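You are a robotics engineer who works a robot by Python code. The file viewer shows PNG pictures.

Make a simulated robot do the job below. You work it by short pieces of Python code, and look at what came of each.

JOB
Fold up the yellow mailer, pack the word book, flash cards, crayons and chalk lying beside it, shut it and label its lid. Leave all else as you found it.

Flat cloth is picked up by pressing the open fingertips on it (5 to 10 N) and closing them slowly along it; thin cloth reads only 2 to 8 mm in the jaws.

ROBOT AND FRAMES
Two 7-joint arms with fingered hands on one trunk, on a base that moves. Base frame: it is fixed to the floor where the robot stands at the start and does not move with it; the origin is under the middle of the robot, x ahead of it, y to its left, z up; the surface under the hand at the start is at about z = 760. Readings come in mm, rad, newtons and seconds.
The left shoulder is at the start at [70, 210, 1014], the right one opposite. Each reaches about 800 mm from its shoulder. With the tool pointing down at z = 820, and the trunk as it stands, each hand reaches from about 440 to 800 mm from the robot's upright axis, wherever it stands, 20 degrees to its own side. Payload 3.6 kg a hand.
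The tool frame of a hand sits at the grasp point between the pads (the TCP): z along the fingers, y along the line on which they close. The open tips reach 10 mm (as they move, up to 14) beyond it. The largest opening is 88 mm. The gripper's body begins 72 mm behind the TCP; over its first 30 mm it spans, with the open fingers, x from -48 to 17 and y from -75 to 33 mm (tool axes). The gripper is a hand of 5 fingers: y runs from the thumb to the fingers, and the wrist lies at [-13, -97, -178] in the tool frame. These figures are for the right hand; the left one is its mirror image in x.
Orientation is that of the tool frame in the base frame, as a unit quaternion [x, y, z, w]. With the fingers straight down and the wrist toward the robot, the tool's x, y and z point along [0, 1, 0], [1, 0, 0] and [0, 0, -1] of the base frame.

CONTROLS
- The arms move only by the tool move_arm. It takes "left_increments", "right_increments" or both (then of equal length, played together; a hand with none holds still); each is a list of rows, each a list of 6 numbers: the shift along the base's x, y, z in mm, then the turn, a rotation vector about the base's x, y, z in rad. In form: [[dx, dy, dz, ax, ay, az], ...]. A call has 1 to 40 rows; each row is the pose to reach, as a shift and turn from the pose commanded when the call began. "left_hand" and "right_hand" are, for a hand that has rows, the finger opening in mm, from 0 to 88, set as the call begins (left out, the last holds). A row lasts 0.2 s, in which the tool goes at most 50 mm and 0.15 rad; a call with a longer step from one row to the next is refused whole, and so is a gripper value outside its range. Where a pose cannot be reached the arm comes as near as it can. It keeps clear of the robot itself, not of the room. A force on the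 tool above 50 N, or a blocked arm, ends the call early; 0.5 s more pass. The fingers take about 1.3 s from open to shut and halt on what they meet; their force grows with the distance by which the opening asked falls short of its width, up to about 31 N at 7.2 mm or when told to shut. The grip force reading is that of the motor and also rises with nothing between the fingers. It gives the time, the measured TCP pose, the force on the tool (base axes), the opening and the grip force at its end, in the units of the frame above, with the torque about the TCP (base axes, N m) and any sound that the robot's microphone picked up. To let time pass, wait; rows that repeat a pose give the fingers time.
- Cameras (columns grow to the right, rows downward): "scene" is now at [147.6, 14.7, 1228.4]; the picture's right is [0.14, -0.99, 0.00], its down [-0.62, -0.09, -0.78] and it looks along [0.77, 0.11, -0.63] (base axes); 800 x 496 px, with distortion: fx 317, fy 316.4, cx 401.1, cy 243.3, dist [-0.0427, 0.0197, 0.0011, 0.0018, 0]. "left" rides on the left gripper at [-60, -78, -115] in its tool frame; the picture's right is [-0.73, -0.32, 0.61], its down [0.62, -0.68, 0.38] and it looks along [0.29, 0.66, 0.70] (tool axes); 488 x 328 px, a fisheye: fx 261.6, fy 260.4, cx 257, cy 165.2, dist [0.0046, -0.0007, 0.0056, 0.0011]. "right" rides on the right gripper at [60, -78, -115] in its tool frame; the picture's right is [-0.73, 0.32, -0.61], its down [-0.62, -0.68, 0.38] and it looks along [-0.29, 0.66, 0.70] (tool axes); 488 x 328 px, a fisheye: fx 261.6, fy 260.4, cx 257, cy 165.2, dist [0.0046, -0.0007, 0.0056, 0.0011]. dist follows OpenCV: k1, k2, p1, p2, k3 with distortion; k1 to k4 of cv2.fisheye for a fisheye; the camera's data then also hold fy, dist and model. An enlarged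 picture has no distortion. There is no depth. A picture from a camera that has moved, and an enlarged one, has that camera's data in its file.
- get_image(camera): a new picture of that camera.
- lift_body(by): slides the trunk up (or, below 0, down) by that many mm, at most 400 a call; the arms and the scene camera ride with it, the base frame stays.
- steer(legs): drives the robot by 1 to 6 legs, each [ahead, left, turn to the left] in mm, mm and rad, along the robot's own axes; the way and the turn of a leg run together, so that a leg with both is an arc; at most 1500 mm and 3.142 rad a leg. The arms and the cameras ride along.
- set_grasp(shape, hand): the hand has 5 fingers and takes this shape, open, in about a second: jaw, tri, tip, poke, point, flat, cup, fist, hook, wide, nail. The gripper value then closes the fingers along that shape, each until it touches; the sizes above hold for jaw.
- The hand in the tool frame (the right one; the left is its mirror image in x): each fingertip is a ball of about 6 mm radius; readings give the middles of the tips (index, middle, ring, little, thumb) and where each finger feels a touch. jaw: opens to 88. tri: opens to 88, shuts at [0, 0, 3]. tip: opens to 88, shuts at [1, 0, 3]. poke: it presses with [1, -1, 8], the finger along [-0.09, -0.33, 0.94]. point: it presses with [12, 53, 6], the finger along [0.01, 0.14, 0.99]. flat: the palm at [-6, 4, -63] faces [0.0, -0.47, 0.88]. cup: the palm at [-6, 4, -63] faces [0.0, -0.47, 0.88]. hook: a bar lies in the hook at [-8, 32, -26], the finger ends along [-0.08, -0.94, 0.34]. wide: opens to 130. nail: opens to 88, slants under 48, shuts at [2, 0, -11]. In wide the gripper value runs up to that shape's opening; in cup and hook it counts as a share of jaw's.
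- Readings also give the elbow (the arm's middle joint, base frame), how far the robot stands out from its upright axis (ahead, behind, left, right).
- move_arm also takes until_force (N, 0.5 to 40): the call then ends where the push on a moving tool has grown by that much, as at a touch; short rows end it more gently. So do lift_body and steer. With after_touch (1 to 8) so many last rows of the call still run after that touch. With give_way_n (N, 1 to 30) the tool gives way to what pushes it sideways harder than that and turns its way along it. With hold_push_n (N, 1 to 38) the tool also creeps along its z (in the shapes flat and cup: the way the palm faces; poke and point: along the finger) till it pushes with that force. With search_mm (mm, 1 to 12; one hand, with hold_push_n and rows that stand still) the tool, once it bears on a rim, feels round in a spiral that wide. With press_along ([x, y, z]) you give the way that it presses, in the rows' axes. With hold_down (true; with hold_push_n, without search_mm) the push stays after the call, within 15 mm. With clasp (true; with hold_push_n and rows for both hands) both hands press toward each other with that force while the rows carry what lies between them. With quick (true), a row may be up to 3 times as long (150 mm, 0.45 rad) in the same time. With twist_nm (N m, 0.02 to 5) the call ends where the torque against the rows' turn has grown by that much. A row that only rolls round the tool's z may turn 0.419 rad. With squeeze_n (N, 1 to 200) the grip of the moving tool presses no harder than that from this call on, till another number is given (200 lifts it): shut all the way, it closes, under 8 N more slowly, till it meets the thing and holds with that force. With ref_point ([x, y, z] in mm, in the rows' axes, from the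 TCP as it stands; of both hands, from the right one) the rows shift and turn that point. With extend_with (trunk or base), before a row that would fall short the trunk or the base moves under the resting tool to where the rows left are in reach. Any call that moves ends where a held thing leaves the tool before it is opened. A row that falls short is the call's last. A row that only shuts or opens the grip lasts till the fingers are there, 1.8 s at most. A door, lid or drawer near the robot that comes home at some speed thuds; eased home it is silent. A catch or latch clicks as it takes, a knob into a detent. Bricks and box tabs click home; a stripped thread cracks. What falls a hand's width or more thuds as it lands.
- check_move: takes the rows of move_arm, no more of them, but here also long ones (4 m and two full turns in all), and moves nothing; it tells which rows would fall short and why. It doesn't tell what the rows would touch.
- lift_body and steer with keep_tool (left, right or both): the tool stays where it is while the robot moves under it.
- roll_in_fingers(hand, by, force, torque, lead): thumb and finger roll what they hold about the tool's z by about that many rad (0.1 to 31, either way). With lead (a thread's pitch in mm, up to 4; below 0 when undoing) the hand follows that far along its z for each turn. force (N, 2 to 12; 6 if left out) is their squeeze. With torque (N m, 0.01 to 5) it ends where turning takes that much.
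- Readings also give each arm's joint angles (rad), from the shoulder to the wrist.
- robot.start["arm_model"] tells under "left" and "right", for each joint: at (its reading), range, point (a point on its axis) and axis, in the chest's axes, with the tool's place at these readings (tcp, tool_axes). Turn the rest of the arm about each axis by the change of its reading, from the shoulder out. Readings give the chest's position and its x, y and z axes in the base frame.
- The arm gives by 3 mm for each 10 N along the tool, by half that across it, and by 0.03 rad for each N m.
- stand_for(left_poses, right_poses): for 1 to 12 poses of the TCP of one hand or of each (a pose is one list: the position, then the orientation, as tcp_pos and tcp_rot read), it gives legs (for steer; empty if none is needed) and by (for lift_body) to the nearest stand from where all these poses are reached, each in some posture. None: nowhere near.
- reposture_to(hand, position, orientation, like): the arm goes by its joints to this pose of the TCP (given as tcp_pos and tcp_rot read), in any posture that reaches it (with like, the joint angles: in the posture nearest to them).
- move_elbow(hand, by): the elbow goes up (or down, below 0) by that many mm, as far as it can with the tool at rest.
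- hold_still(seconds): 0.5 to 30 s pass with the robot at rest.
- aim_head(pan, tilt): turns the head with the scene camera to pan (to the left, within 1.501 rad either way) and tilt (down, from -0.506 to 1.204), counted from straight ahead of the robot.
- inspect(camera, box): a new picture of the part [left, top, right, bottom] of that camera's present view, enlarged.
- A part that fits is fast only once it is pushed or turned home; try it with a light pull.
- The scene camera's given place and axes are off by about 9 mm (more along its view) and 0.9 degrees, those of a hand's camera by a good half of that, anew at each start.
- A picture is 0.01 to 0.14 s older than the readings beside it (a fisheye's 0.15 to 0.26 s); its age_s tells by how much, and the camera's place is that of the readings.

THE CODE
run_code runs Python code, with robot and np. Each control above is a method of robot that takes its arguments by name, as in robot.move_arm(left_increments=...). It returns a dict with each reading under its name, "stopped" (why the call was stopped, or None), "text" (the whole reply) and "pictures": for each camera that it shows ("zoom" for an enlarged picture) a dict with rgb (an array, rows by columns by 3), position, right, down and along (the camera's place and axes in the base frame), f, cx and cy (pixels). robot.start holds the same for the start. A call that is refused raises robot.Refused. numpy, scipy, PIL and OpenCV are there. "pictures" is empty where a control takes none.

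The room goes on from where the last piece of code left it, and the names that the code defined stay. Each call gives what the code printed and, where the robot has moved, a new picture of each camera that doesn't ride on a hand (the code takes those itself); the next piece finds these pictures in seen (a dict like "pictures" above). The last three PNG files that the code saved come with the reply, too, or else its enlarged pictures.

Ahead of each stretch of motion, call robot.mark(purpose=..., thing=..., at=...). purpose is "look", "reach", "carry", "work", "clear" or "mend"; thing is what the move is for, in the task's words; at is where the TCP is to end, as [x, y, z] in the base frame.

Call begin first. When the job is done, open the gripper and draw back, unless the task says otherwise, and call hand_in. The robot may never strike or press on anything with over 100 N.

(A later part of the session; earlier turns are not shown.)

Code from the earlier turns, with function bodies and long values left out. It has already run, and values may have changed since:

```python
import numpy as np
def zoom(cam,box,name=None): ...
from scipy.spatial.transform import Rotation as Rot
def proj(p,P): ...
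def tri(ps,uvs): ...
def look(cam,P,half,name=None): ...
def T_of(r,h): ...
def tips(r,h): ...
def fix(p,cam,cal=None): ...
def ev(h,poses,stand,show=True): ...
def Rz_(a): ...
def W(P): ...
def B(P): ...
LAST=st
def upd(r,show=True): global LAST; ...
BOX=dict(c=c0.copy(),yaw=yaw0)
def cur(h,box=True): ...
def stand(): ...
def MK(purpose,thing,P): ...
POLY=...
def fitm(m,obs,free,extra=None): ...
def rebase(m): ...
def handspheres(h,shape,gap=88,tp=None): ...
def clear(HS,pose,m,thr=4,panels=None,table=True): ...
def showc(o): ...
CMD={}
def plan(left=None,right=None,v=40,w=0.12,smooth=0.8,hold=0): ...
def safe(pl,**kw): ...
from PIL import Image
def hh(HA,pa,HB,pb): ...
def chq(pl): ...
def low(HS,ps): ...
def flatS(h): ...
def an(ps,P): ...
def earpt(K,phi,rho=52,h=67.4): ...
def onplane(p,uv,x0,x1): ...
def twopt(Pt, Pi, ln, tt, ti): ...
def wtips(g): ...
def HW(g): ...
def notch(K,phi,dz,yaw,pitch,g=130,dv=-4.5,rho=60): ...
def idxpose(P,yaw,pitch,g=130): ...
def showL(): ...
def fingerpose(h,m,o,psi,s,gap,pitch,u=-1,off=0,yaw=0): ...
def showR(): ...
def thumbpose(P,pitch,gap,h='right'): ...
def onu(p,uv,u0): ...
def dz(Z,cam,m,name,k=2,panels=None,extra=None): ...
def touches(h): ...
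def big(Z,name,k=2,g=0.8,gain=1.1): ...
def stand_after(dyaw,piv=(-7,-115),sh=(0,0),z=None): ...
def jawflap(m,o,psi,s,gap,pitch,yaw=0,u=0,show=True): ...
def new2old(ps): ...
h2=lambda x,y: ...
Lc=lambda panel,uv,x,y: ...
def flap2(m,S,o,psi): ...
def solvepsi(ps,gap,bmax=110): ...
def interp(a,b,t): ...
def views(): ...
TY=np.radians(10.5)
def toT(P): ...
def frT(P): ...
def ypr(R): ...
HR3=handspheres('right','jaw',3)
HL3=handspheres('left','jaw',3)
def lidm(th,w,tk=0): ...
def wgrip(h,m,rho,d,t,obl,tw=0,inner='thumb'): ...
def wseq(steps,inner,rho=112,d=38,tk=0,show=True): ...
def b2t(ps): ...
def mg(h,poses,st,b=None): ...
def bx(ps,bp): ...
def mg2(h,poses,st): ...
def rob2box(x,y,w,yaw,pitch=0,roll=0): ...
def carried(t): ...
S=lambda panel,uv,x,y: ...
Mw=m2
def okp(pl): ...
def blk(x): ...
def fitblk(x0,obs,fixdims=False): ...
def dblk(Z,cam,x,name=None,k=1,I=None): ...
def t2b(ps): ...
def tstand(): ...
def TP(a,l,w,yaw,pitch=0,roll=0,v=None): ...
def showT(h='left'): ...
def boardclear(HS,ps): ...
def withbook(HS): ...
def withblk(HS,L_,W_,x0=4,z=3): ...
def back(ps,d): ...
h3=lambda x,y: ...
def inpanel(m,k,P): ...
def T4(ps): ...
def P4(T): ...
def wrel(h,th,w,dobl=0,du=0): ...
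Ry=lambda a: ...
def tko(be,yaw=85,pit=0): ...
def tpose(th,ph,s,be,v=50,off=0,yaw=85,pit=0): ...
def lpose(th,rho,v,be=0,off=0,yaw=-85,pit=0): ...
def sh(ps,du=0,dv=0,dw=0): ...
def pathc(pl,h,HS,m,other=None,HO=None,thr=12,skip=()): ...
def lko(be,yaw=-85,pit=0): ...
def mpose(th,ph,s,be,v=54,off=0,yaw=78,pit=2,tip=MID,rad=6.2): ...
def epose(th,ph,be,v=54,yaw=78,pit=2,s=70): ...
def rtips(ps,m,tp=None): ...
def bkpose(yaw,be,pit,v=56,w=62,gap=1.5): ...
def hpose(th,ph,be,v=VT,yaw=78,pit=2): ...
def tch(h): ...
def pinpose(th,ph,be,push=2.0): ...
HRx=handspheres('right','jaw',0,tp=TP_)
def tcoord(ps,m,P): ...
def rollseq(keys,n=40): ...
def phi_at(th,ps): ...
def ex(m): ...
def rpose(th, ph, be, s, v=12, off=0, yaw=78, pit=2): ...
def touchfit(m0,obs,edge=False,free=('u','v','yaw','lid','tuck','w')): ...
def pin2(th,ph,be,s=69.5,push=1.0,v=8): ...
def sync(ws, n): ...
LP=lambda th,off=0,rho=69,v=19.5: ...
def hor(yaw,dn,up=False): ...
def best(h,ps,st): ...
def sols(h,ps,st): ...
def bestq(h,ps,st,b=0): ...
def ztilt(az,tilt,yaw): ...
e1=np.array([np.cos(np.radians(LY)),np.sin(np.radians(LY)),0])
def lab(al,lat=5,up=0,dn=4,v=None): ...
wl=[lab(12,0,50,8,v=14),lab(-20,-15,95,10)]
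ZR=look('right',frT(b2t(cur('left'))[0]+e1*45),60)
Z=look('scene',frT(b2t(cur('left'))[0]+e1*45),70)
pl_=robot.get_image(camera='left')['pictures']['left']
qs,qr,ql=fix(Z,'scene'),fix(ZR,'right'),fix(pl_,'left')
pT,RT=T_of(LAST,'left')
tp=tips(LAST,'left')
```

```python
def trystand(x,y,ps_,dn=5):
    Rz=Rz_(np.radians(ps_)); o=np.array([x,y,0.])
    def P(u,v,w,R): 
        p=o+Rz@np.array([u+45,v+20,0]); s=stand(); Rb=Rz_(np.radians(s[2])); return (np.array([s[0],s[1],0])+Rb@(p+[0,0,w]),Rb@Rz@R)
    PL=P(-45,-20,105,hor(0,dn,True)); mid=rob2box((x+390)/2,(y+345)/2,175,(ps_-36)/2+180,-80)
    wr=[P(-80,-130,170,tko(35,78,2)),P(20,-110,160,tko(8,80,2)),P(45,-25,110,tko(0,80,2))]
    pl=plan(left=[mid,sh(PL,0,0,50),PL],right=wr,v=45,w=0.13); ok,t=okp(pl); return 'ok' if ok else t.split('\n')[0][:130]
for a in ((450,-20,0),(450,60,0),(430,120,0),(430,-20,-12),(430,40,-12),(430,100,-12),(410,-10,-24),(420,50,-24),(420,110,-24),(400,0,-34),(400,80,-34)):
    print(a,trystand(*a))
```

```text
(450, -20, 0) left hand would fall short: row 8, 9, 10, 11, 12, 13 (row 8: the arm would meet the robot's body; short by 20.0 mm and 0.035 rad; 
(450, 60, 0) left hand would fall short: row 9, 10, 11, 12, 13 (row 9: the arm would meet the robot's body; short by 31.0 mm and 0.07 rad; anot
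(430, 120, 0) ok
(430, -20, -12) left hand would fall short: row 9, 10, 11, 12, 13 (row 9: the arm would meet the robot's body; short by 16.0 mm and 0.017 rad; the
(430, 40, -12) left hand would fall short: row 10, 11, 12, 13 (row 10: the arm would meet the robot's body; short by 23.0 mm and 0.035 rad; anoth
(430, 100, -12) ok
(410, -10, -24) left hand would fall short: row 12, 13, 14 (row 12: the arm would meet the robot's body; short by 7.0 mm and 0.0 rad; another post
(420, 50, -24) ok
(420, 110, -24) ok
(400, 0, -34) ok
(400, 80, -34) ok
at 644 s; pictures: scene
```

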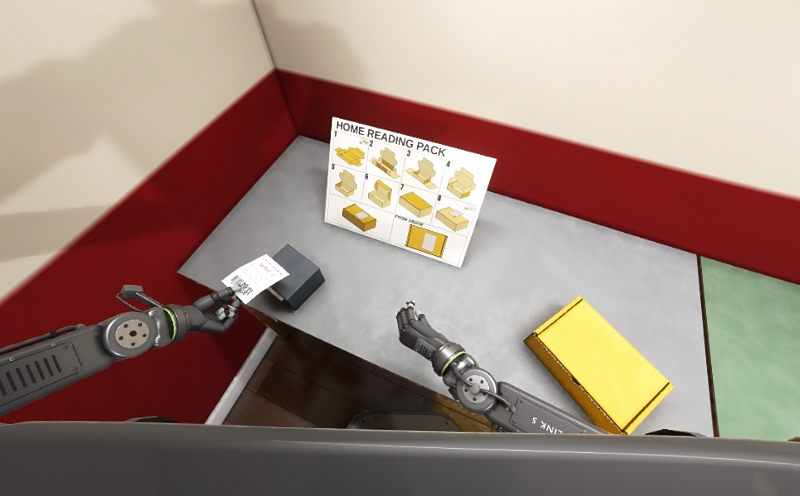

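```python
tgtT=toT(W((-45,-20,0))); byT=np.degrees(BOX['yaw']-TY); hd=byT+24
end=tgtT[:2]-(Rz_(np.radians(hd))@[420,90,0])[:2]; ts=tstand(); print(np.round(tgtT),round(byT,1),np.round(end),round(hd,1))
th=np.radians(hd-ts[2]); d=(Rz_(np.radians(-ts[2]))@np.r_[end-np.array(ts[:2]),0])[:2]; bv=(Rz_(-th/2)@np.r_[d,0])[:2]/(2*np.sin(th/2)/th); print(np.round(bv,1),round(th,3))
o=np.array([ts[0],ts[1],0]); cT=b2t(cur('left')); rT=b2t(cur('right'))
HLt=handspheres('left','jaw',0); HLl=(np.r_[HLt[0],[[35,4,-8,1],[32,24,103,1],[-43,13,103,1],[-40,-5,-9,1]]],np.r_[HLt[1],['label']*4])
mc=lidm(91,88,88)
for t in np.linspace(0,1,11):
    a=th*t; dd=(Rz_(a/2)@np.r_[bv*t,0])*((2*np.sin(a/2)/a) if t else 1); p=o+Rz_(np.radians(ts[2]))@dd; Rz=Rz_(a)
    ps=t2b((p+Rz@(cT[0]-o),Rz@cT[1])); pr=t2b((p+Rz@(rT[0]-o),Rz@rT[1]))
    print(round(t,1),np.round(p[:2]),boardclear(HLl,ps),showc(dict(sorted(clear(HR3,pr,mc,60,panels=['F','oL','oR','lid']).items(),key=lambda x:x[1])[:2])),np.round(ps[0]),np.round(pr[0]))
sb=B(frT(np.r_[end,0])); stB=(sb[0],sb[1],24,579)
ev('right',[(np.array([u,v,85.]),tko(0,80,2)) for u in(50,-50) for v in(10,-50)],stB); ev('left',[(np.array([u,-20,w]),hor(0,5,True)) for u,w in((-45,105),(-90,110))],stB);
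```

```text
[ 138. -162.    0.] -33.1 [-291. -185.] -9.1
[ -94.3 -286.9] -0.542
0.0 [-230.  107.] (253, 'label')  [-567.  516.  169.] [-283.  289.  126.]
0.1 [-229.   77.] (230, 'label')  [-522.  494.  169.] [-251.  252.  126.]
0.2 [-229.   47.] (209, 'label')  [-478.  470.  169.] [-221.  213.  126.]
0.3 [-231.   17.] (190, 'label')  [-435.  443.  169.] [-192.  173.  126.]
0.4 [-235.  -13.] (174, 'label')  [-394.  415.  169.] [-166.  132.  126.]
0.5 [-241.  -43.] (161, 'label')  [-355.  384.  169.] [-142.   89.  126.]
0.6 [-248.  -72.] (150, 'label') thumb_tip/F:49.1 thumb/F:53.5 [-317.  350.  169.] [-121.   44.  126.]
0.7 [-256. -101.] (141, 'label') thumb_tip/F:41.4 index_tip/F:44.3 [-281.  315.  169.] [-102.   -1.  126.]
0.8 [-266. -129.] (135, 'label') index_tip/F:39.1 thumb_tip/F:39.6 [-247.  278.  169.] [-85. -47. 126.]
0.9 [-278. -157.] (141, 'label') index_tip/F:39.4 index_tip/lid:41.1 [-215.  240.  169.] [-71. -94. 126.]
1.0 [-291. -185.] (168, 'label') index_tip/oR:40.4 index/oR:43 [-185.  199.  169.] [ -60. -142.  126.]
    [50. 10. 85.] | - m0.53 psi 74 [32..117] | + m0.35 psi 113 [32..117]
    [ 50. -50.  85.] | - m0.74 psi 77 [9..128] | + m0.49 psi 104 [9..119]
    [-50.  10.  85.] | - m0.56 psi 63 [20..108] | + m0.22 psi 72 [41..108]
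    [-50. -50.  85.] | - m0.75 psi 68 [2..128] | + m0.16 psi 54 [2..92]
    [-45 -20 105] | - m0.70 psi 45 [-12..122] | + m0.14 psi 90 [50..122]
    [-90 -20 110] | - m0.59 psi 38 [-12..119] | + m0.24 psi 86 [-12..119]
at 644 s; pictures: none, as the robot has not moved
```

```python
robot.mark(purpose="carry",thing="label",at=W((-185,199,169)).round().tolist())
r=robot.steer(legs=[[-94.3,-286.9,-0.542]])
CMD['left']=CMD['right']=None
upd(r); print(np.round(tstand(),1), np.round(stand(),1))
pl_=robot.get_image(camera='left')['pictures']['left']; Image.fromarray(pl_['rgb']).resize((976,656),Image.LANCZOS).save('l.png')
pr_=robot.get_image(camera='right')['pictures']['right']; Image.fromarray(pr_['rgb']).resize((976,656),Image.LANCZOS).save('r.png')
```

```text
t 647.1 stopped: None base [228.2, -296.6, 0.025] chest z 1341.6
  L box [-190.4  206.5  169.3] ypr [168.2 -79.8   0. ] F [ 0.  -0.5 -0.9] gap 0.2 grip 9.8 q [-0.576, 1.353, -0.291, 1.88, 1.735, -0.133, 2.314]
  R box [ -62.8 -135.3  126.4] ypr [ 89.2  25.2 -62.4] F [-0.2  0.7  0.4] gap 3.5 grip 0.1 q [-0.108, 0.552, -1.011, 1.799, -1.574, -0.335, 0.719]
  > left_touch: [[-7.2, -2.7, 3.5], [8.1, -1.3, 2.9], -, -, [-0.2, -3.6, 2.9]]
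[-291.  -177.2   -9.   579.8] [-396.  -266.9   24.2  579.8]
at 647 s; pictures: scene, l.png, r.png
```

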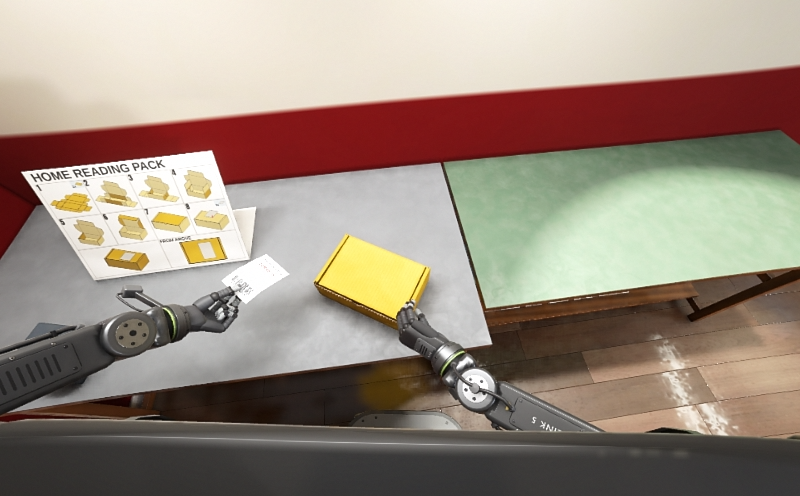

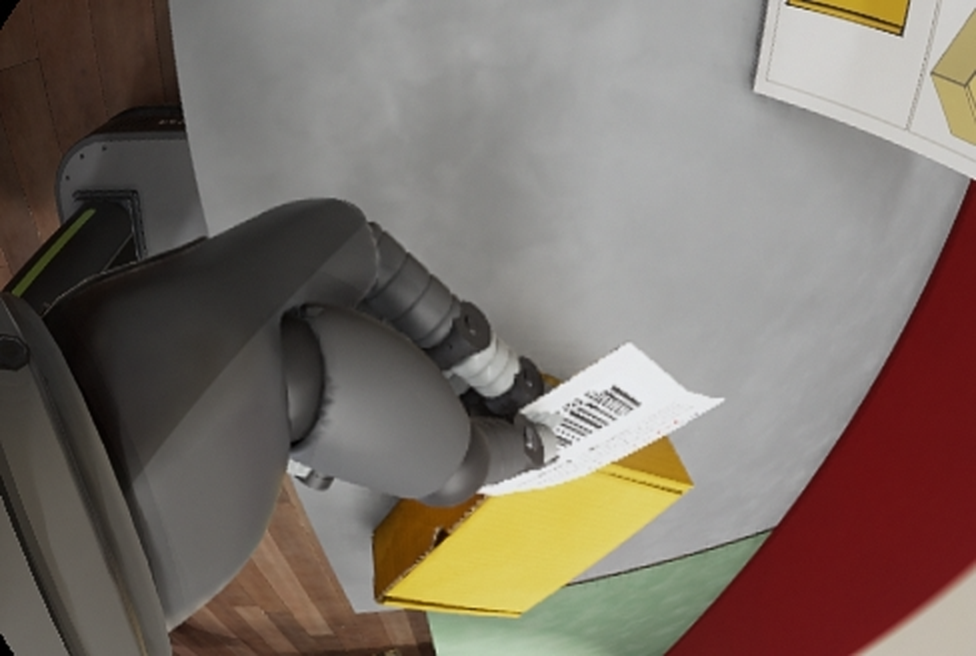

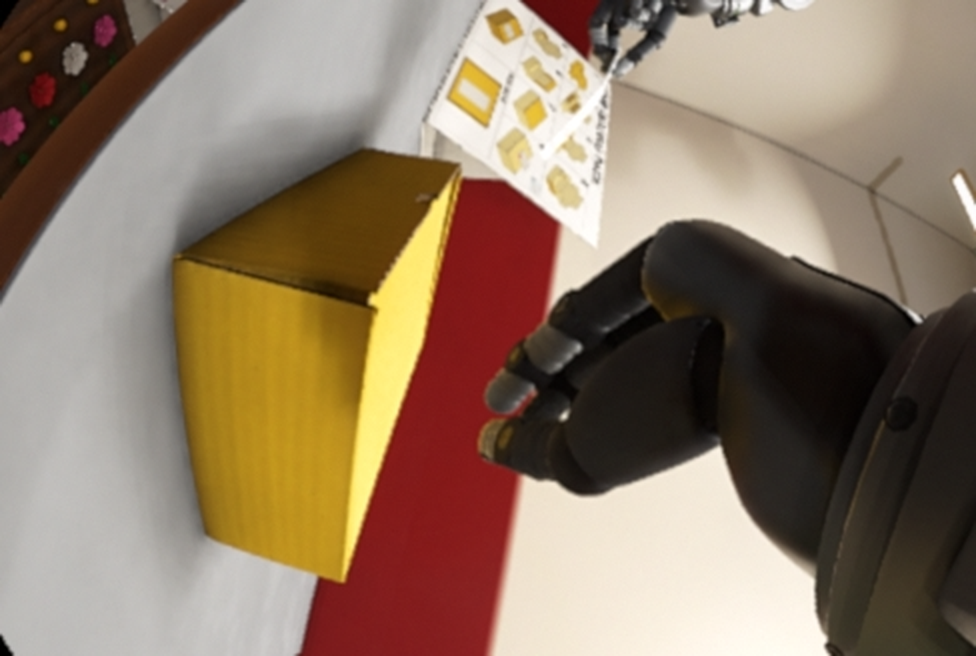

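```python
Zs=look('scene',W((0,0,50)),85); dz(Zs,'scene',lidm(91,88,88),'a.png',2,panels=['lid','oL','oR','base','front','back']); big(Zs,'b.png',2)
Zb=zoom('scene',[95,225,245,285]); big(Zb,'c.png',2,1.0,1.0)
print(Zs['rgb'].shape, list(POLY.keys()))
```

```text
(499, 800, 3) ['base', 'F', 'K', 'lid', 'tuck', 'eFL', 'eKL', 'wL', 'oL', 'bL', 'iL', 'eFR', 'eKR', 'wR', 'oR', 'bR', 'iR']
at 647 s; pictures: a.png, b.png, c.png
```

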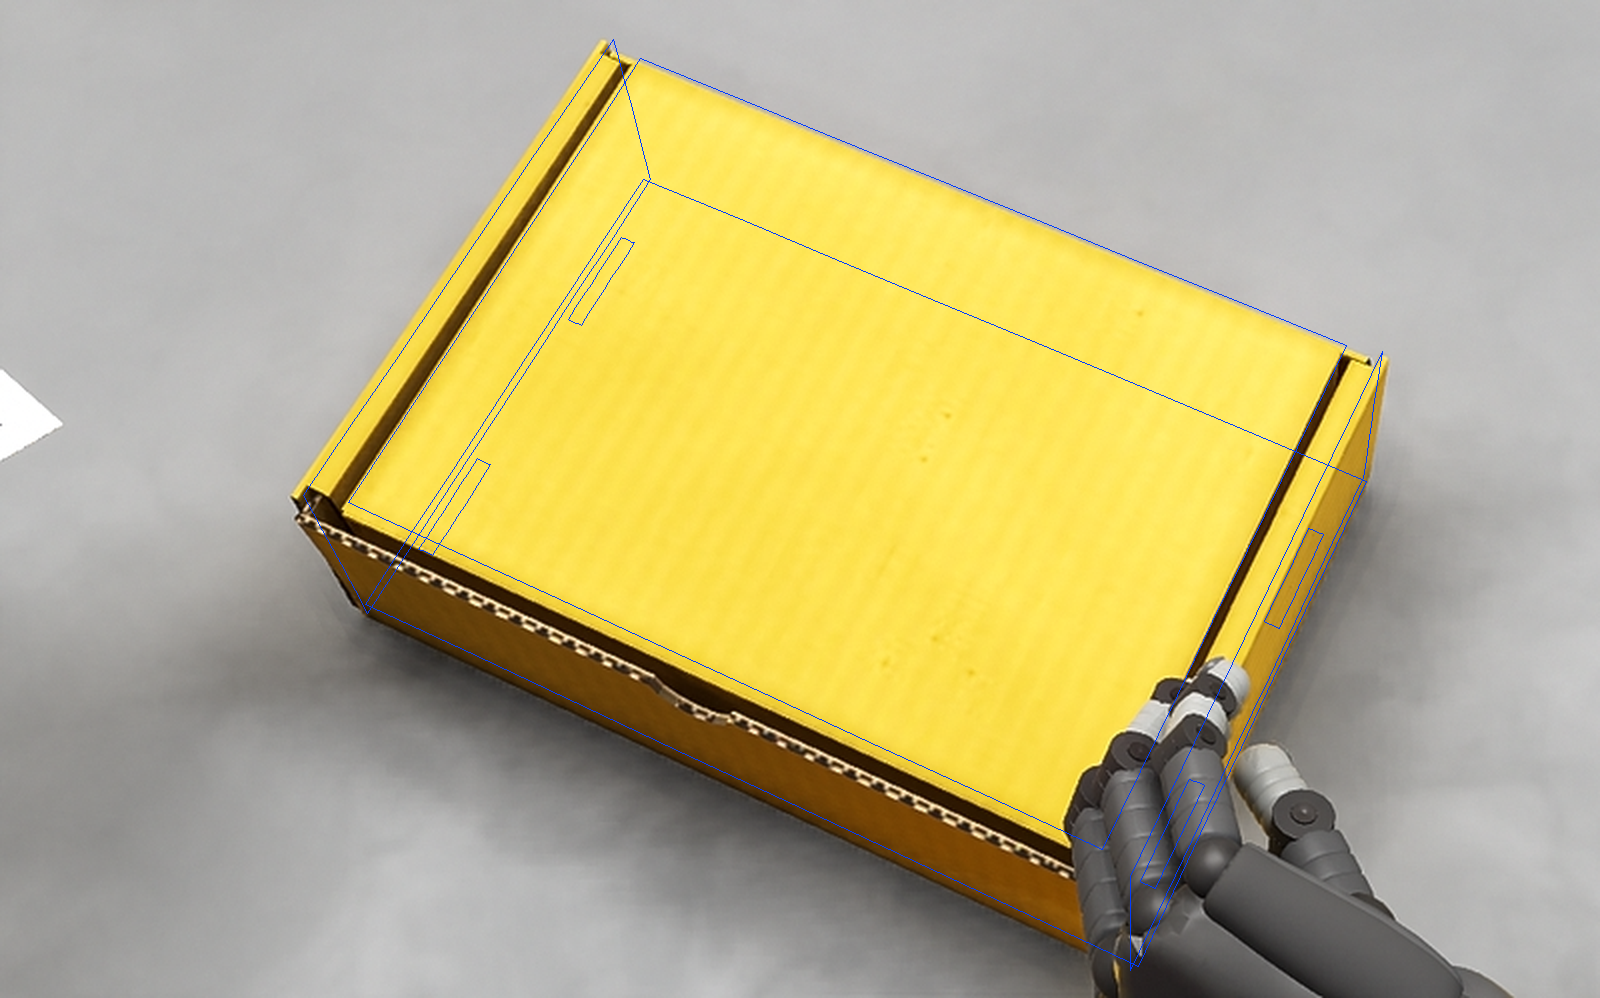

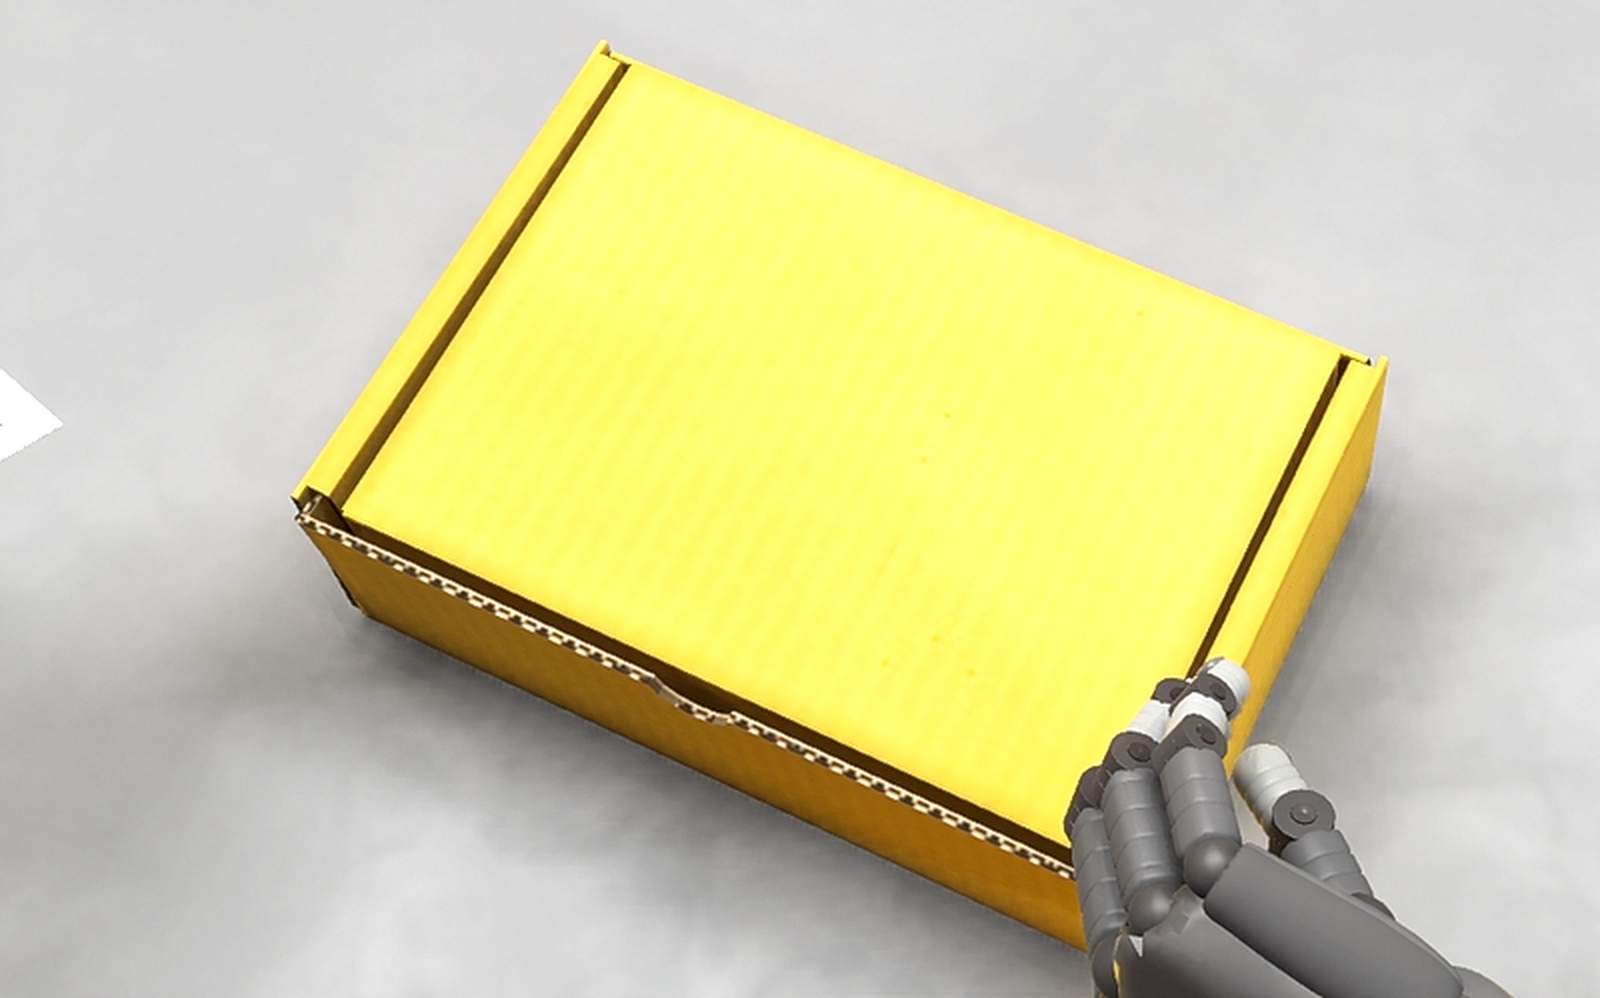

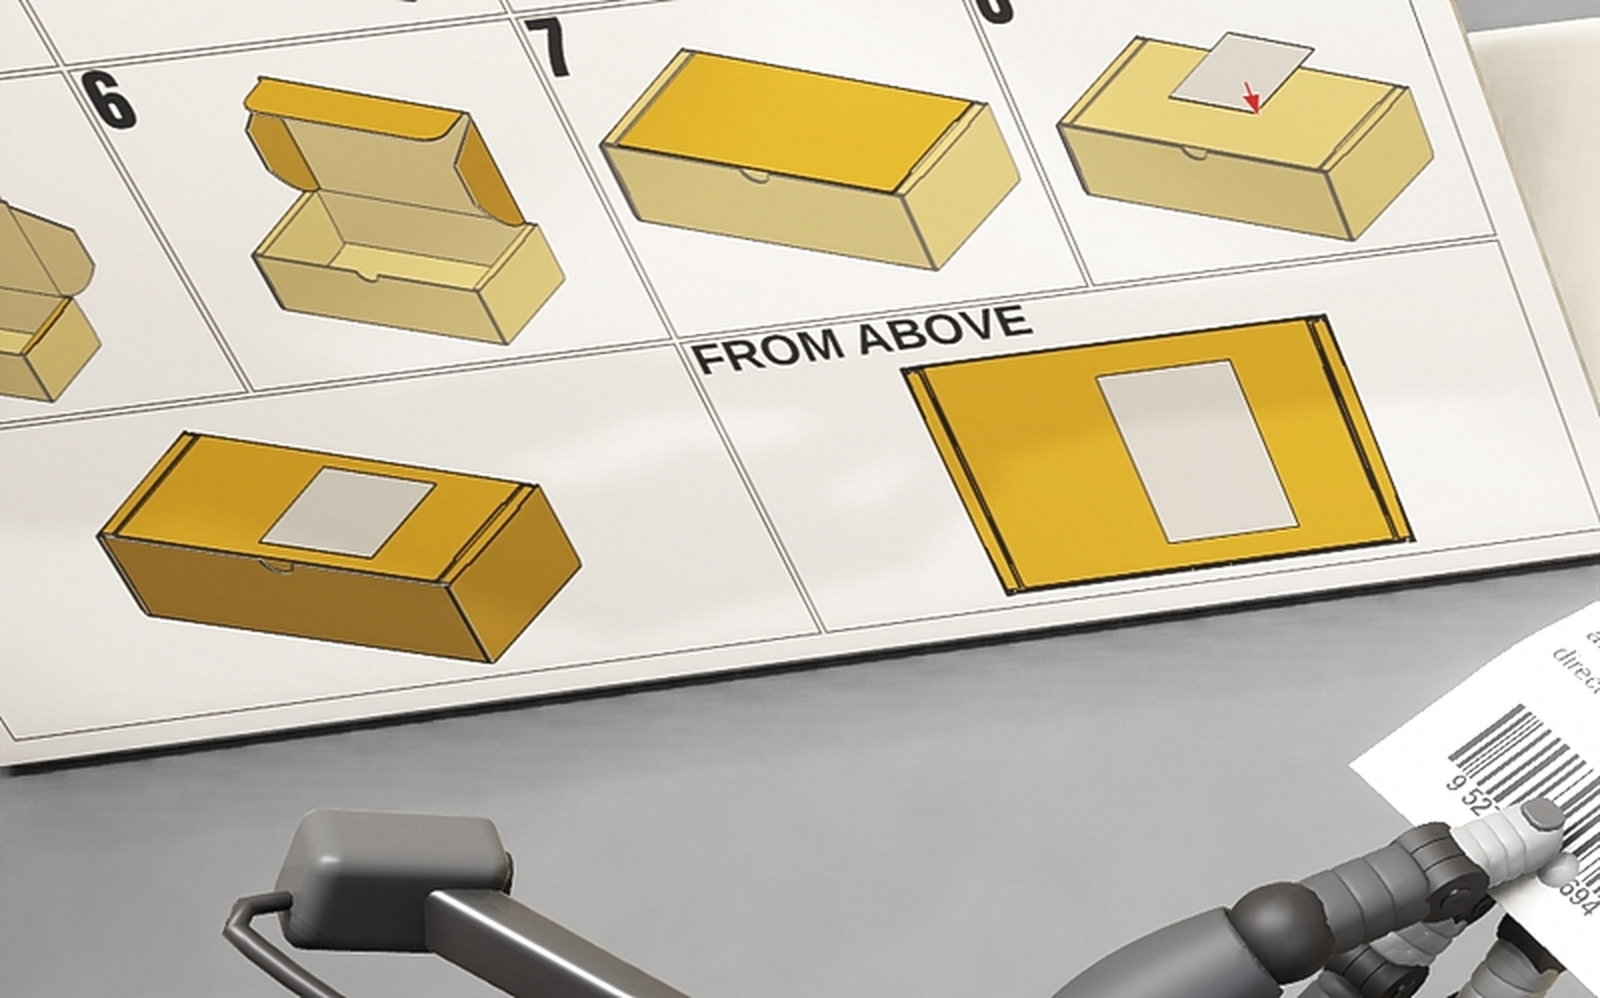

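```python
Zr=zoom('right',[60,50,310,300]); dz(Zr,'right',lidm(91,88,88),'a.png',2,panels=['lid','oL','oR','base','F'])
Zl=zoom('left',[170,150,380,320]); dz(Zl,'left',lidm(91,88,88),'b.png',2,panels=['lid','oL','oR','base','F'])
Zs2=zoom('scene',[185,235,315,320]); big(Zs2,'c.png',2,1.3,1.0)
print(Zr['rgb'].shape,Zl['rgb'].shape,Zs2['rgb'].shape); print(Mw)
```

```text
(488, 488, 3) (488, 488, 3) (499, 800, 3)
{'F': np.float64(85.73999480674799), 'K': np.float64(90.08837325402267), 'eFL': 90, 'eFR': 90, 'eKL': 90, 'eKR': 90, 'oL': 90, 'oR': 90, 'bL': 90, 'bR': 90, 'iL': 90, 'iR': 90, 'lid': np.float64(48.744271091309095), 'tuck': np.float64(109.5704951399028), 'wL': 88, 'wR': 88, 'u': 0, 'v': 0, 'w': np.float64(1.5175443528796608), 'yaw': 0, 'pitch': 0, 'roll': 0, 'psi': 138.0}
at 647 s; pictures: a.png, b.png, c.png
```

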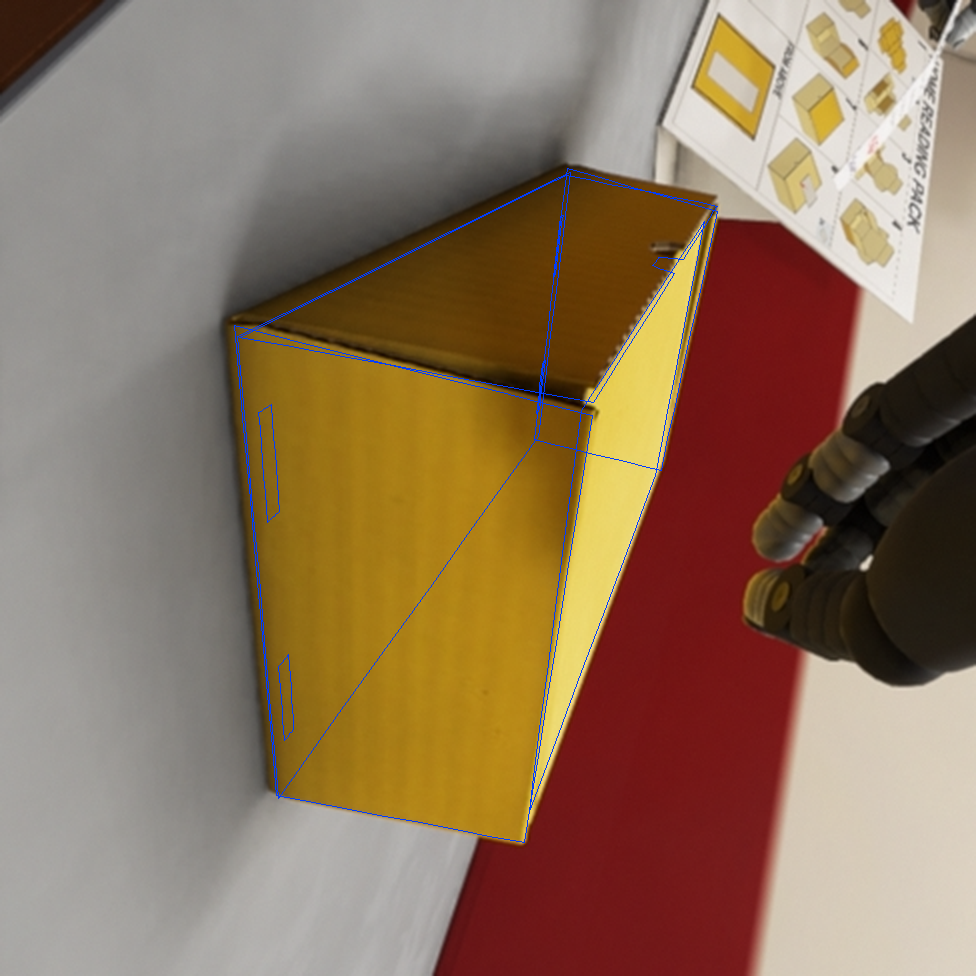

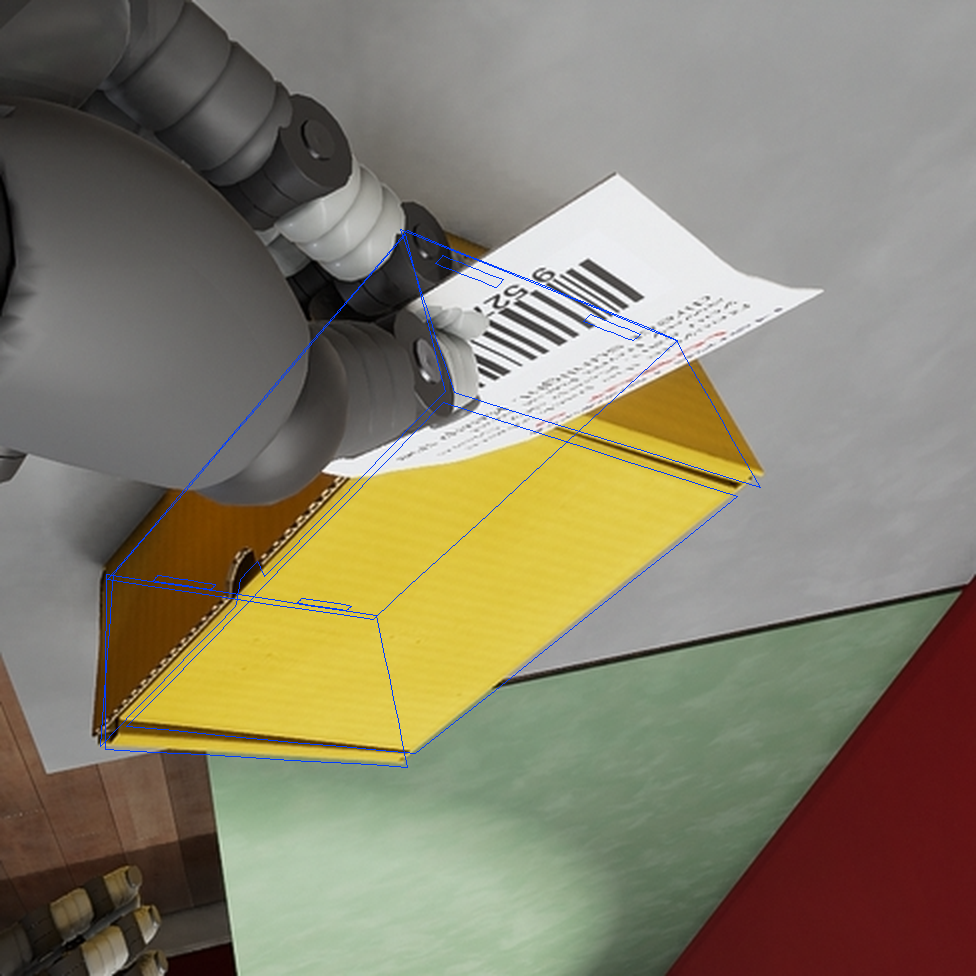

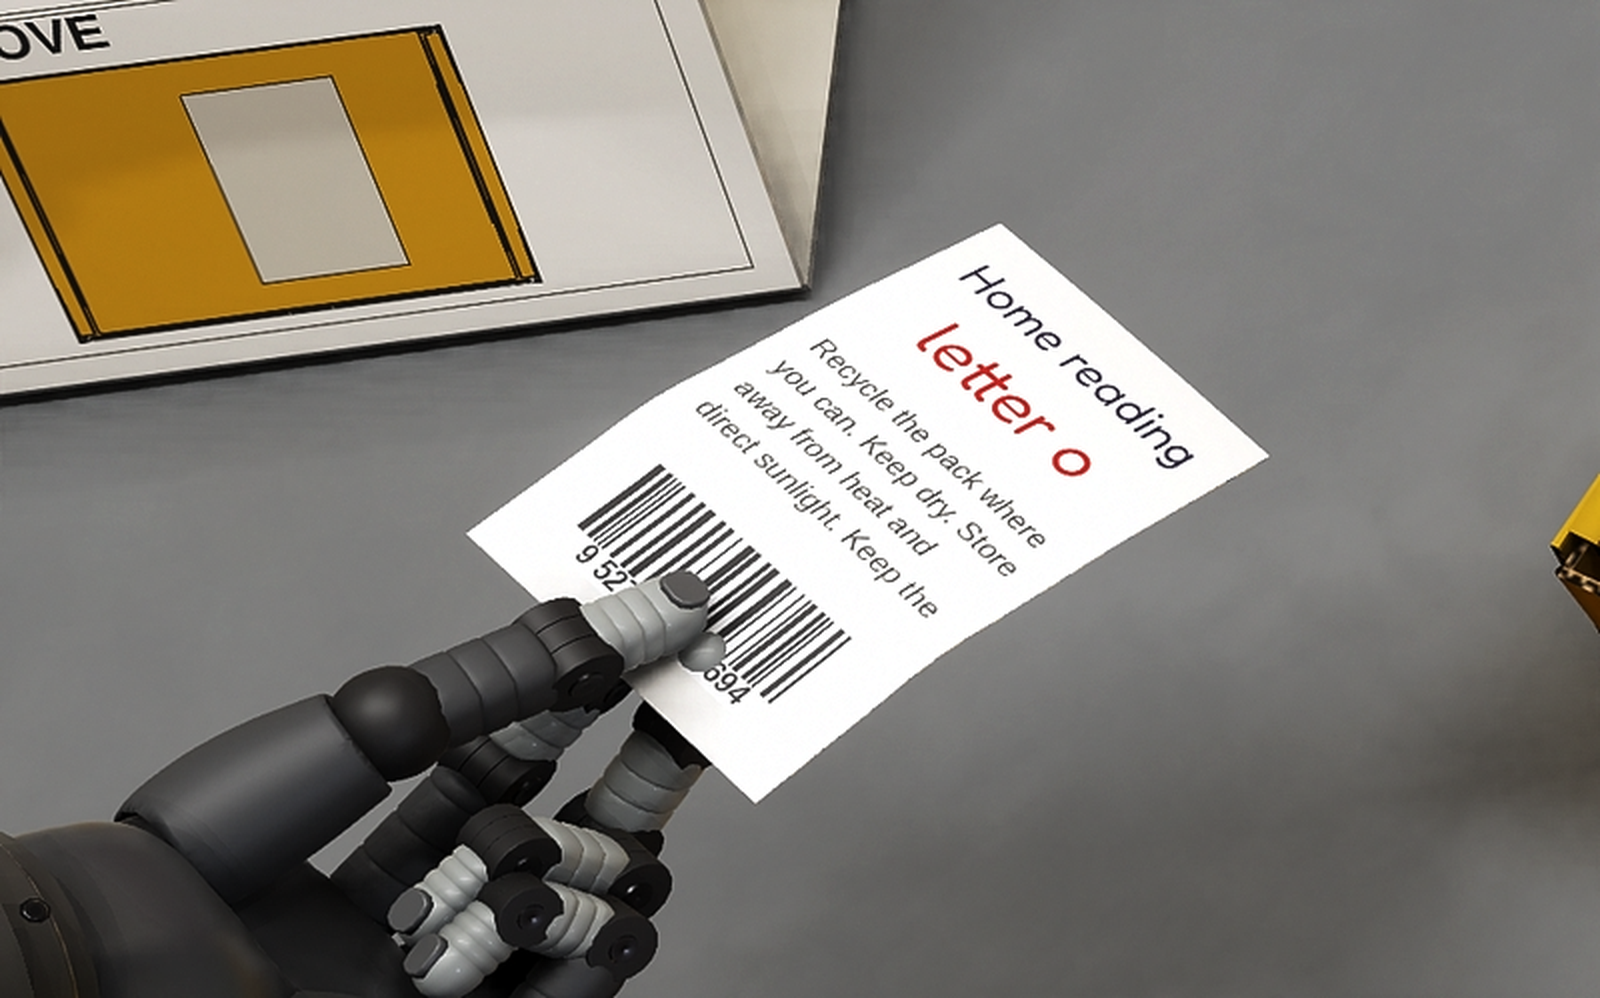

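```python
H=lambda x,y:np.array([x/2-0.5,y/2-0.5])
obs=[('scene',Zs,'oL',(78,194,-3),H(601,40)),('scene',Zs,'oL',(-78,194,-3),H(291,497)),('scene',Zs,'oR',(78,-194,-3),H(1389,359)),('scene',Zs,'lid',(301.5,107.5,-2),H(343,513)),
('right',Zr,'oR',(-78,-194,-3),H(597,411)),('right',Zr,'oR',(78,-194,-3),H(526,844)),('right',Zr,'base',(-78,-118,-3),H(226,320)),('right',Zr,'base',(78,-118,-3),H(270,795)),
('left',Zl,'oL',(78,194,-3),H(763,473)),('left',Zl,'oR',(78,-194,-3),H(405,766))]
m0=lidm(91,88,88)
m1=fitm(m0,obs,['u','v','yaw','w'])
m2=fitm(m0,obs[:4],['u','v','yaw'])
m3=fitm(m0,obs[4:8],['u','v','yaw','w'])
qs=fix(Zs2,'scene'); ql=fix(Zl,'left'); qr=fix(Zr,'right')
p,R=T_of(LAST,'left')
for nm,a,b in [('NL',H(467,534),H(617,173)),('FL',H(1000,223),H(823,290))]:
    X,e=tri([qs,ql],[a,b]); print(nm,np.round(B(X),1),np.round((X-p)@R,1),np.round(e,1))
for nm,t in dict(NL=(-40.4,-4.9,-9.2),NR=(35.5,3.7,-7.7),FL=(-43.3,12.9,102.8),FR=(32.1,23.6,103.3)).items():
    X=p+R@np.array(t); print(nm,np.round(B(X),1),np.round((proj(qs,X)[0]+0.5)*2),np.round((proj(qr,X)[0]+0.5)*2))
```

```text
{'u': -1.8, 'v': 0.8, 'yaw': 0.3, 'w': 1.1} res mm [-1.2  0.4 -0.9  0.4 -0.5 -0.2 -0.6 -1.6 -1.8  1.  -1.5  0.5 -0.7 -0.2  0.2 -1.   0.3  2.3 -0.7  0.8]
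{'u': -1.9, 'v': -0.3, 'yaw': 0.3} res mm [-0.4  0.5 -0.2  0.7  0.4  0.1  0.2 -1.3]
{'u': -2.8, 'v': -0.1, 'yaw': 0.1, 'w': 2.5} res mm [-0.5  0.5 -0.4  1.   0.1 -0.8  0.8 -0.6]
NL [-189.5  247.5  175.4] [-40.3  -4.7  -8.5] [0.2 0.2]
FL [-85.3 229.3 137.1] [-43.8  14.3 102.4] [0.2 0.2]
NL [-190.1  247.7  175.7] [463. 534.] [946.  30.]
NR [-205.7  173.4  167. ] [754. 796.] [964. -13.]
FL [-84.7 228.7 138.4] [1002.  218.] [837. 194.]
FR [-101.5  155.1  127.8] [1270.  451.] [830. 181.]
at 647 s; pictures: none, as the robot has not moved
```

```python
Mw.update(u=-2.1,v=0.2,yaw=0.25,w=1.6); rebase(Mw)
print([ (j['range']) for j in robot.start['arm_model']['left']['joints']] if 'joints' in robot.start['arm_model']['left'] else robot.start['arm_model']['left'].keys())
for nm in ['HR3','HL3','HRx','HLl']:
    X=globals()[nm]; print(nm,type(X),getattr(X,'shape',None) or len(X))
print(LAST['left_fingertips'],LAST['right_fingertips'])
```

```text
{'c': array([ 697.52, -198.39,  761.8 ]), 'yaw': np.float64(-0.39091714613057504)} stand [-395.1 -265.4   23.9  579.8]
dict_keys(['at', 'range', 'point', 'axis', 'slides', 'tcp', 'tool_axes'])
HR3 <class 'tuple'> 2
HL3 <class 'tuple'> 2
HRx <class 'tuple'> 2
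HLl <class 'tuple'> 2
[[-6.8, 0.0, 2.9], [7.2, 3.0, 3.0], [20.9, -5.1, -54.7], [31.5, -4.6, -59.9], [1.3, -7.0, 2.2]] [[5.0, 6.3, 3.2], [-9.9, 6.8, 2.8], [-22.8, 7.8, -0.2], [-36.8, 9.4, -10.0], [0.0, -8.7, 1.5]]
at 647 s; pictures: none, as the robot has not moved
```

```python
print(robot.start['arm_model']['left']['range'])
LC=dict(NL=np.array((-40.3,-4.8,-8.8)),NR=np.array((35.5,4.5,-7.7)),FL=np.array((-43.6,14.2,102.5)),FR=np.array((32.0,25.0,103.0)))
def lpose(far,dn,roll,yaw=0.0):
    R=hor(0,dn,True)@Rot.from_euler('z',roll,degrees=True).as_matrix()
    ax=R@((LC['FL']+LC['FR']-LC['NL']-LC['NR'])/2); wd=R@((LC['FL']-LC['FR']+LC['NL']-LC['NR'])/2)
    y1=np.degrees(np.arctan2(ax[1],ax[0])); y2=np.degrees(np.arctan2(wd[1],wd[0]))-90
    R=Rz_(np.radians(yaw-(y1+y2)/2))@R
    return (np.array(far,float)-R@((LC['FL']+LC['FR'])/2),R)
def lshow(ps): print('TCP',np.round(ps[0],1),{k:np.round(ps[0]+ps[1]@v,1).tolist() for k,v in LC.items()})
print(set(HL3[1]),set(HLl[1]),set(HR3[1]),set(HRx[1]))
mc=lidm(91,88,88)
for dn in (5,10,15,20):
    ps=lpose((57,-20.3,75),dn,-7.5); lshow(ps)
    X=ps[0]+HL3[0][:,:3]@ps[1].T; 
    print('   ',showc(dict(sorted(clear(HL3,ps,mc,30).items(),key=lambda x:x[1])[:4])))
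    pl=plan(left=[sh(ps,-30,40,45),sh(ps,0,0,12),ps]); rr=chq(pl)
```

```text
[[-1.15192, 2.96706], [-0.40143, 2.56563], [-2.56563, 2.56563], [0.03491, 2.51327], [-2.86234, 2.86234], [-1.41372, 1.41372], [-3.00197, 3.00197]]
{np.str_('ring_tip'), np.str_('index'), np.str_('little_tip'), np.str_('little'), np.str_('wrist'), np.str_('index_tip'), np.str_('ring'), np.str_('thumb_tip'), np.str_('palm'), np.str_('middle_tip'), np.str_('thumb'), np.str_('middle'), np.str_('cam')} {np.str_('ring_tip'), np.str_('index'), np.str_('little_tip'), np.str_('little'), np.str_('wrist'), np.str_('index_tip'), np.str_('ring'), np.str_('thumb_tip'), np.str_('palm'), np.str_('middle_tip'), np.str_('thumb'), np.str_('middle'), np.str_('label'), np.str_('cam')} {np.str_('ring_tip'), np.str_('index'), np.str_('little_tip'), np.str_('little'), np.str_('wrist'), np.str_('index_tip'), np.str_('ring'), np.str_('thumb_tip'), np.str_('palm'), np.str_('middle_tip'), np.str_('thumb'), np.str_('middle'), np.str_('cam')} {np.str_('ring_tip'), np.str_('index'), np.str_('little_tip'), np.str_('little'), np.str_('wrist'), np.str_('index_tip'), np.str_('ring'), np.str_('thumb_tip'), np.str_('palm'), np.str_('middle_tip'), np.str_('thumb'), np.str_('middle'), np.str_('cam')}
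TCP [-43.6 -22.6 104.1] {'NL': [-52.1, 18.1, 104.3], 'NR': [-51.6, -58.3, 104.9], 'FL': [57.1, 17.9, 75.4], 'FR': [56.9, -58.5, 74.6]}
    middle/F:-7.4 middle/lid:-6.5 middle/tuck:-6.5 index/F:-4.8
every row is in reach
TCP [-40.7 -22.6 112.7] {'NL': [-49.1, 18.0, 113.8], 'NR': [-48.6, -58.3, 114.2], 'FL': [57.2, 17.9, 75.5], 'FR': [56.8, -58.5, 74.5]}
    middle/F:3.4 middle/lid:4.8 middle/tuck:4.8 index/F:6.1
every row is in reach
TCP [-37.  -22.7 121.1] {'NL': [-45.3, 18.0, 122.9], 'NR': [-44.8, -58.4, 123.3], 'FL': [57.2, 17.9, 75.5], 'FR': [56.8, -58.5, 74.5]}
    middle/F:15.5 middle/lid:16.1 middle/tuck:16.2 index/F:18.2
every row is in reach
TCP [-32.7 -22.7 129.1] {'NL': [-40.8, 18.0, 131.7], 'NR': [-40.2, -58.4, 131.9], 'FL': [57.2, 17.9, 75.5], 'FR': [56.8, -58.5, 74.5]}
    middle/lid:27 middle/F:27.1 middle/tuck:27.5 index/F:30
every row is in reach
at 647 s; pictures: scene
```

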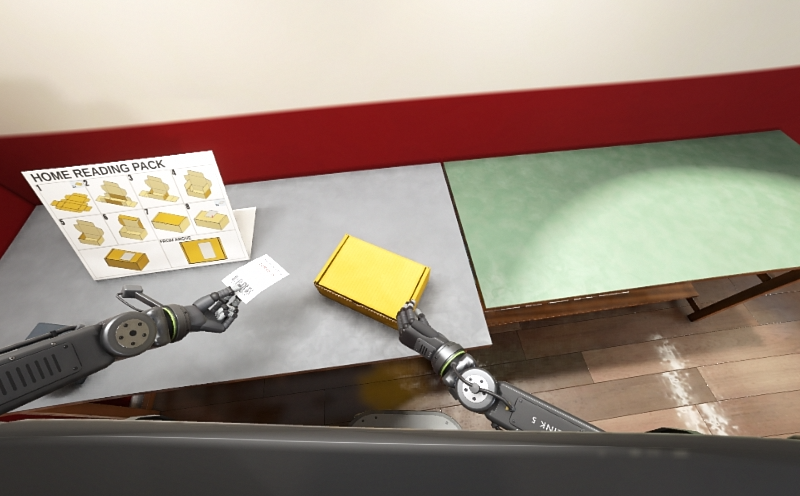

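```python
PL=lpose((57,-20.3,75),12,-7.5); lshow(PL)
RP=(np.array([42,-19.5,85.]),tko(0,80,2))
pl=plan(left=[sh(PL,-25,45,40),sh(PL,0,0,12)],right=[(np.array([-15,-130,140.]),tko(28,80,2)),(np.array([42,-75,122.]),tko(0,80,2))],v=30,w=0.11)
rr=chq(pl); pathc(pl,'right',HR3,mc,None,HLl,25); pathc(pl,'left',HLl,mc,None,HR3,25)
print(hh(HR3,RP,HL3,sh(PL,4,0,-3)))
pl2=plan(right=[(np.array([-15,-130,140.]),tko(28,80,2)),(np.array([42,-75,122.]),tko(0,80,2)),sh(RP,0,0,15),sh(RP,0,0,-3),sh(RP,-90,0,-3),sh(RP,-90,30,-3),sh(RP,5,30,-3),sh(RP,5,-30,-3),sh(RP,-90,-30,-3)],v=30,w=0.11); rr=chq(pl2)
```

```text
TCP [-39.3 -22.6 116.1] {'NL': [-47.7, 18.0, 117.5], 'NR': [-47.1, -58.4, 117.9], 'FL': [57.2, 17.9, 75.5], 'FR': [56.8, -58.5, 74.5]}
every row is in reach
0 [ -61. -135.  127.] [ 89.  25. -62.] (262, 'middle', 'label') 
1 [ -56. -135.  128.] [ 88.  23. -58.] (250, 'middle', 'label') 
2 [ -50. -134.  130.] [ 87.  20. -53.] (230, 'middle', 'label') 
3 [ -43. -133.  132.] [ 86.  18. -48.] (210, 'middle', 'label') 
4 [ -36. -132.  134.] [ 85.  15. -43.] (189, 'middle', 'label') 
5 [ -30. -132.  136.] [ 83.  13. -38.] (170, 'middle', 'label') 
6 [ -23. -131.  138.] [ 81.  10. -34.] (150, 'middle', 'label') 
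7 [ -16. -129.  139.] [ 79.   8. -29.] (131, 'middle', 'label') 
8 [  -5. -121.  137.] [ 79.   6. -23.] (105, 'middle', 'label') 
9 [   7. -109.  133.] [ 80.   5. -17.] (76, 'middle', 'label') 
10 [ 20. -97. 129.] [ 80.   4. -11.] (52, 'middle', 'label') 
11 [ 32. -85. 125.] [80.  3. -5.] (34, 'middle', 'label') 
12 [ 41. -76. 122.] [80.  2. -1.] (27, 'middle_tip', 'label') 
13 [ 42. -75. 122.] [80.  2.  0.] (26, 'middle_tip', 'label') 
0 [-186.  205.  169.] [168. -80.   0.] (262, 'label', 'middle') 
1 [-179.  194.  168.] [169. -80.   1.] (250, 'label', 'middle') 
2 [-165.  174.  167.] [170. -80.   1.] (230, 'label', 'middle') 
3 [-152.  153.  165.] [172. -79.   2.] (210, 'label', 'middle') 
4 [-138.  132.  164.] [173. -79.   3.] (189, 'label', 'middle') 
5 [-124.  111.  162.] [175. -79.   4.] (170, 'label', 'middle') 
6 [-110.   90.  161.] [176. -79.   5.] (150, 'label', 'middle') 
7 [-96.  69. 159.] [178. -79.   6.] (131, 'label', 'middle') 
8 [-82.  48. 158.] [179. -78.   6.] (105, 'label', 'middle') 
9 [-68.  28. 155.] [-180.  -78.    7.] (76, 'label', 'middle') 
10 [-56.   8. 147.] [-179.  -78.    7.] (52, 'label', 'middle') 
11 [-46. -11. 136.] [-179.  -78.    7.] (34, 'label', 'middle') label/lid:17.7
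12 [-40. -21. 129.] [-179.  -78.    7.] (27, 'label', 'middle_tip') label/lid:11.1 label/K:21.5 middle/F:21.7 middle/lid:23.1
13 [-39. -23. 128.] [-179.  -78.    7.] (26, 'label', 'middle_tip') label/lid:10.1 label/K:20.2 middle/F:20.7 middle/lid:22.1
(53, 'thumb', 'thumb_tip')
every row is in reach
at 647 s; pictures: scene
```

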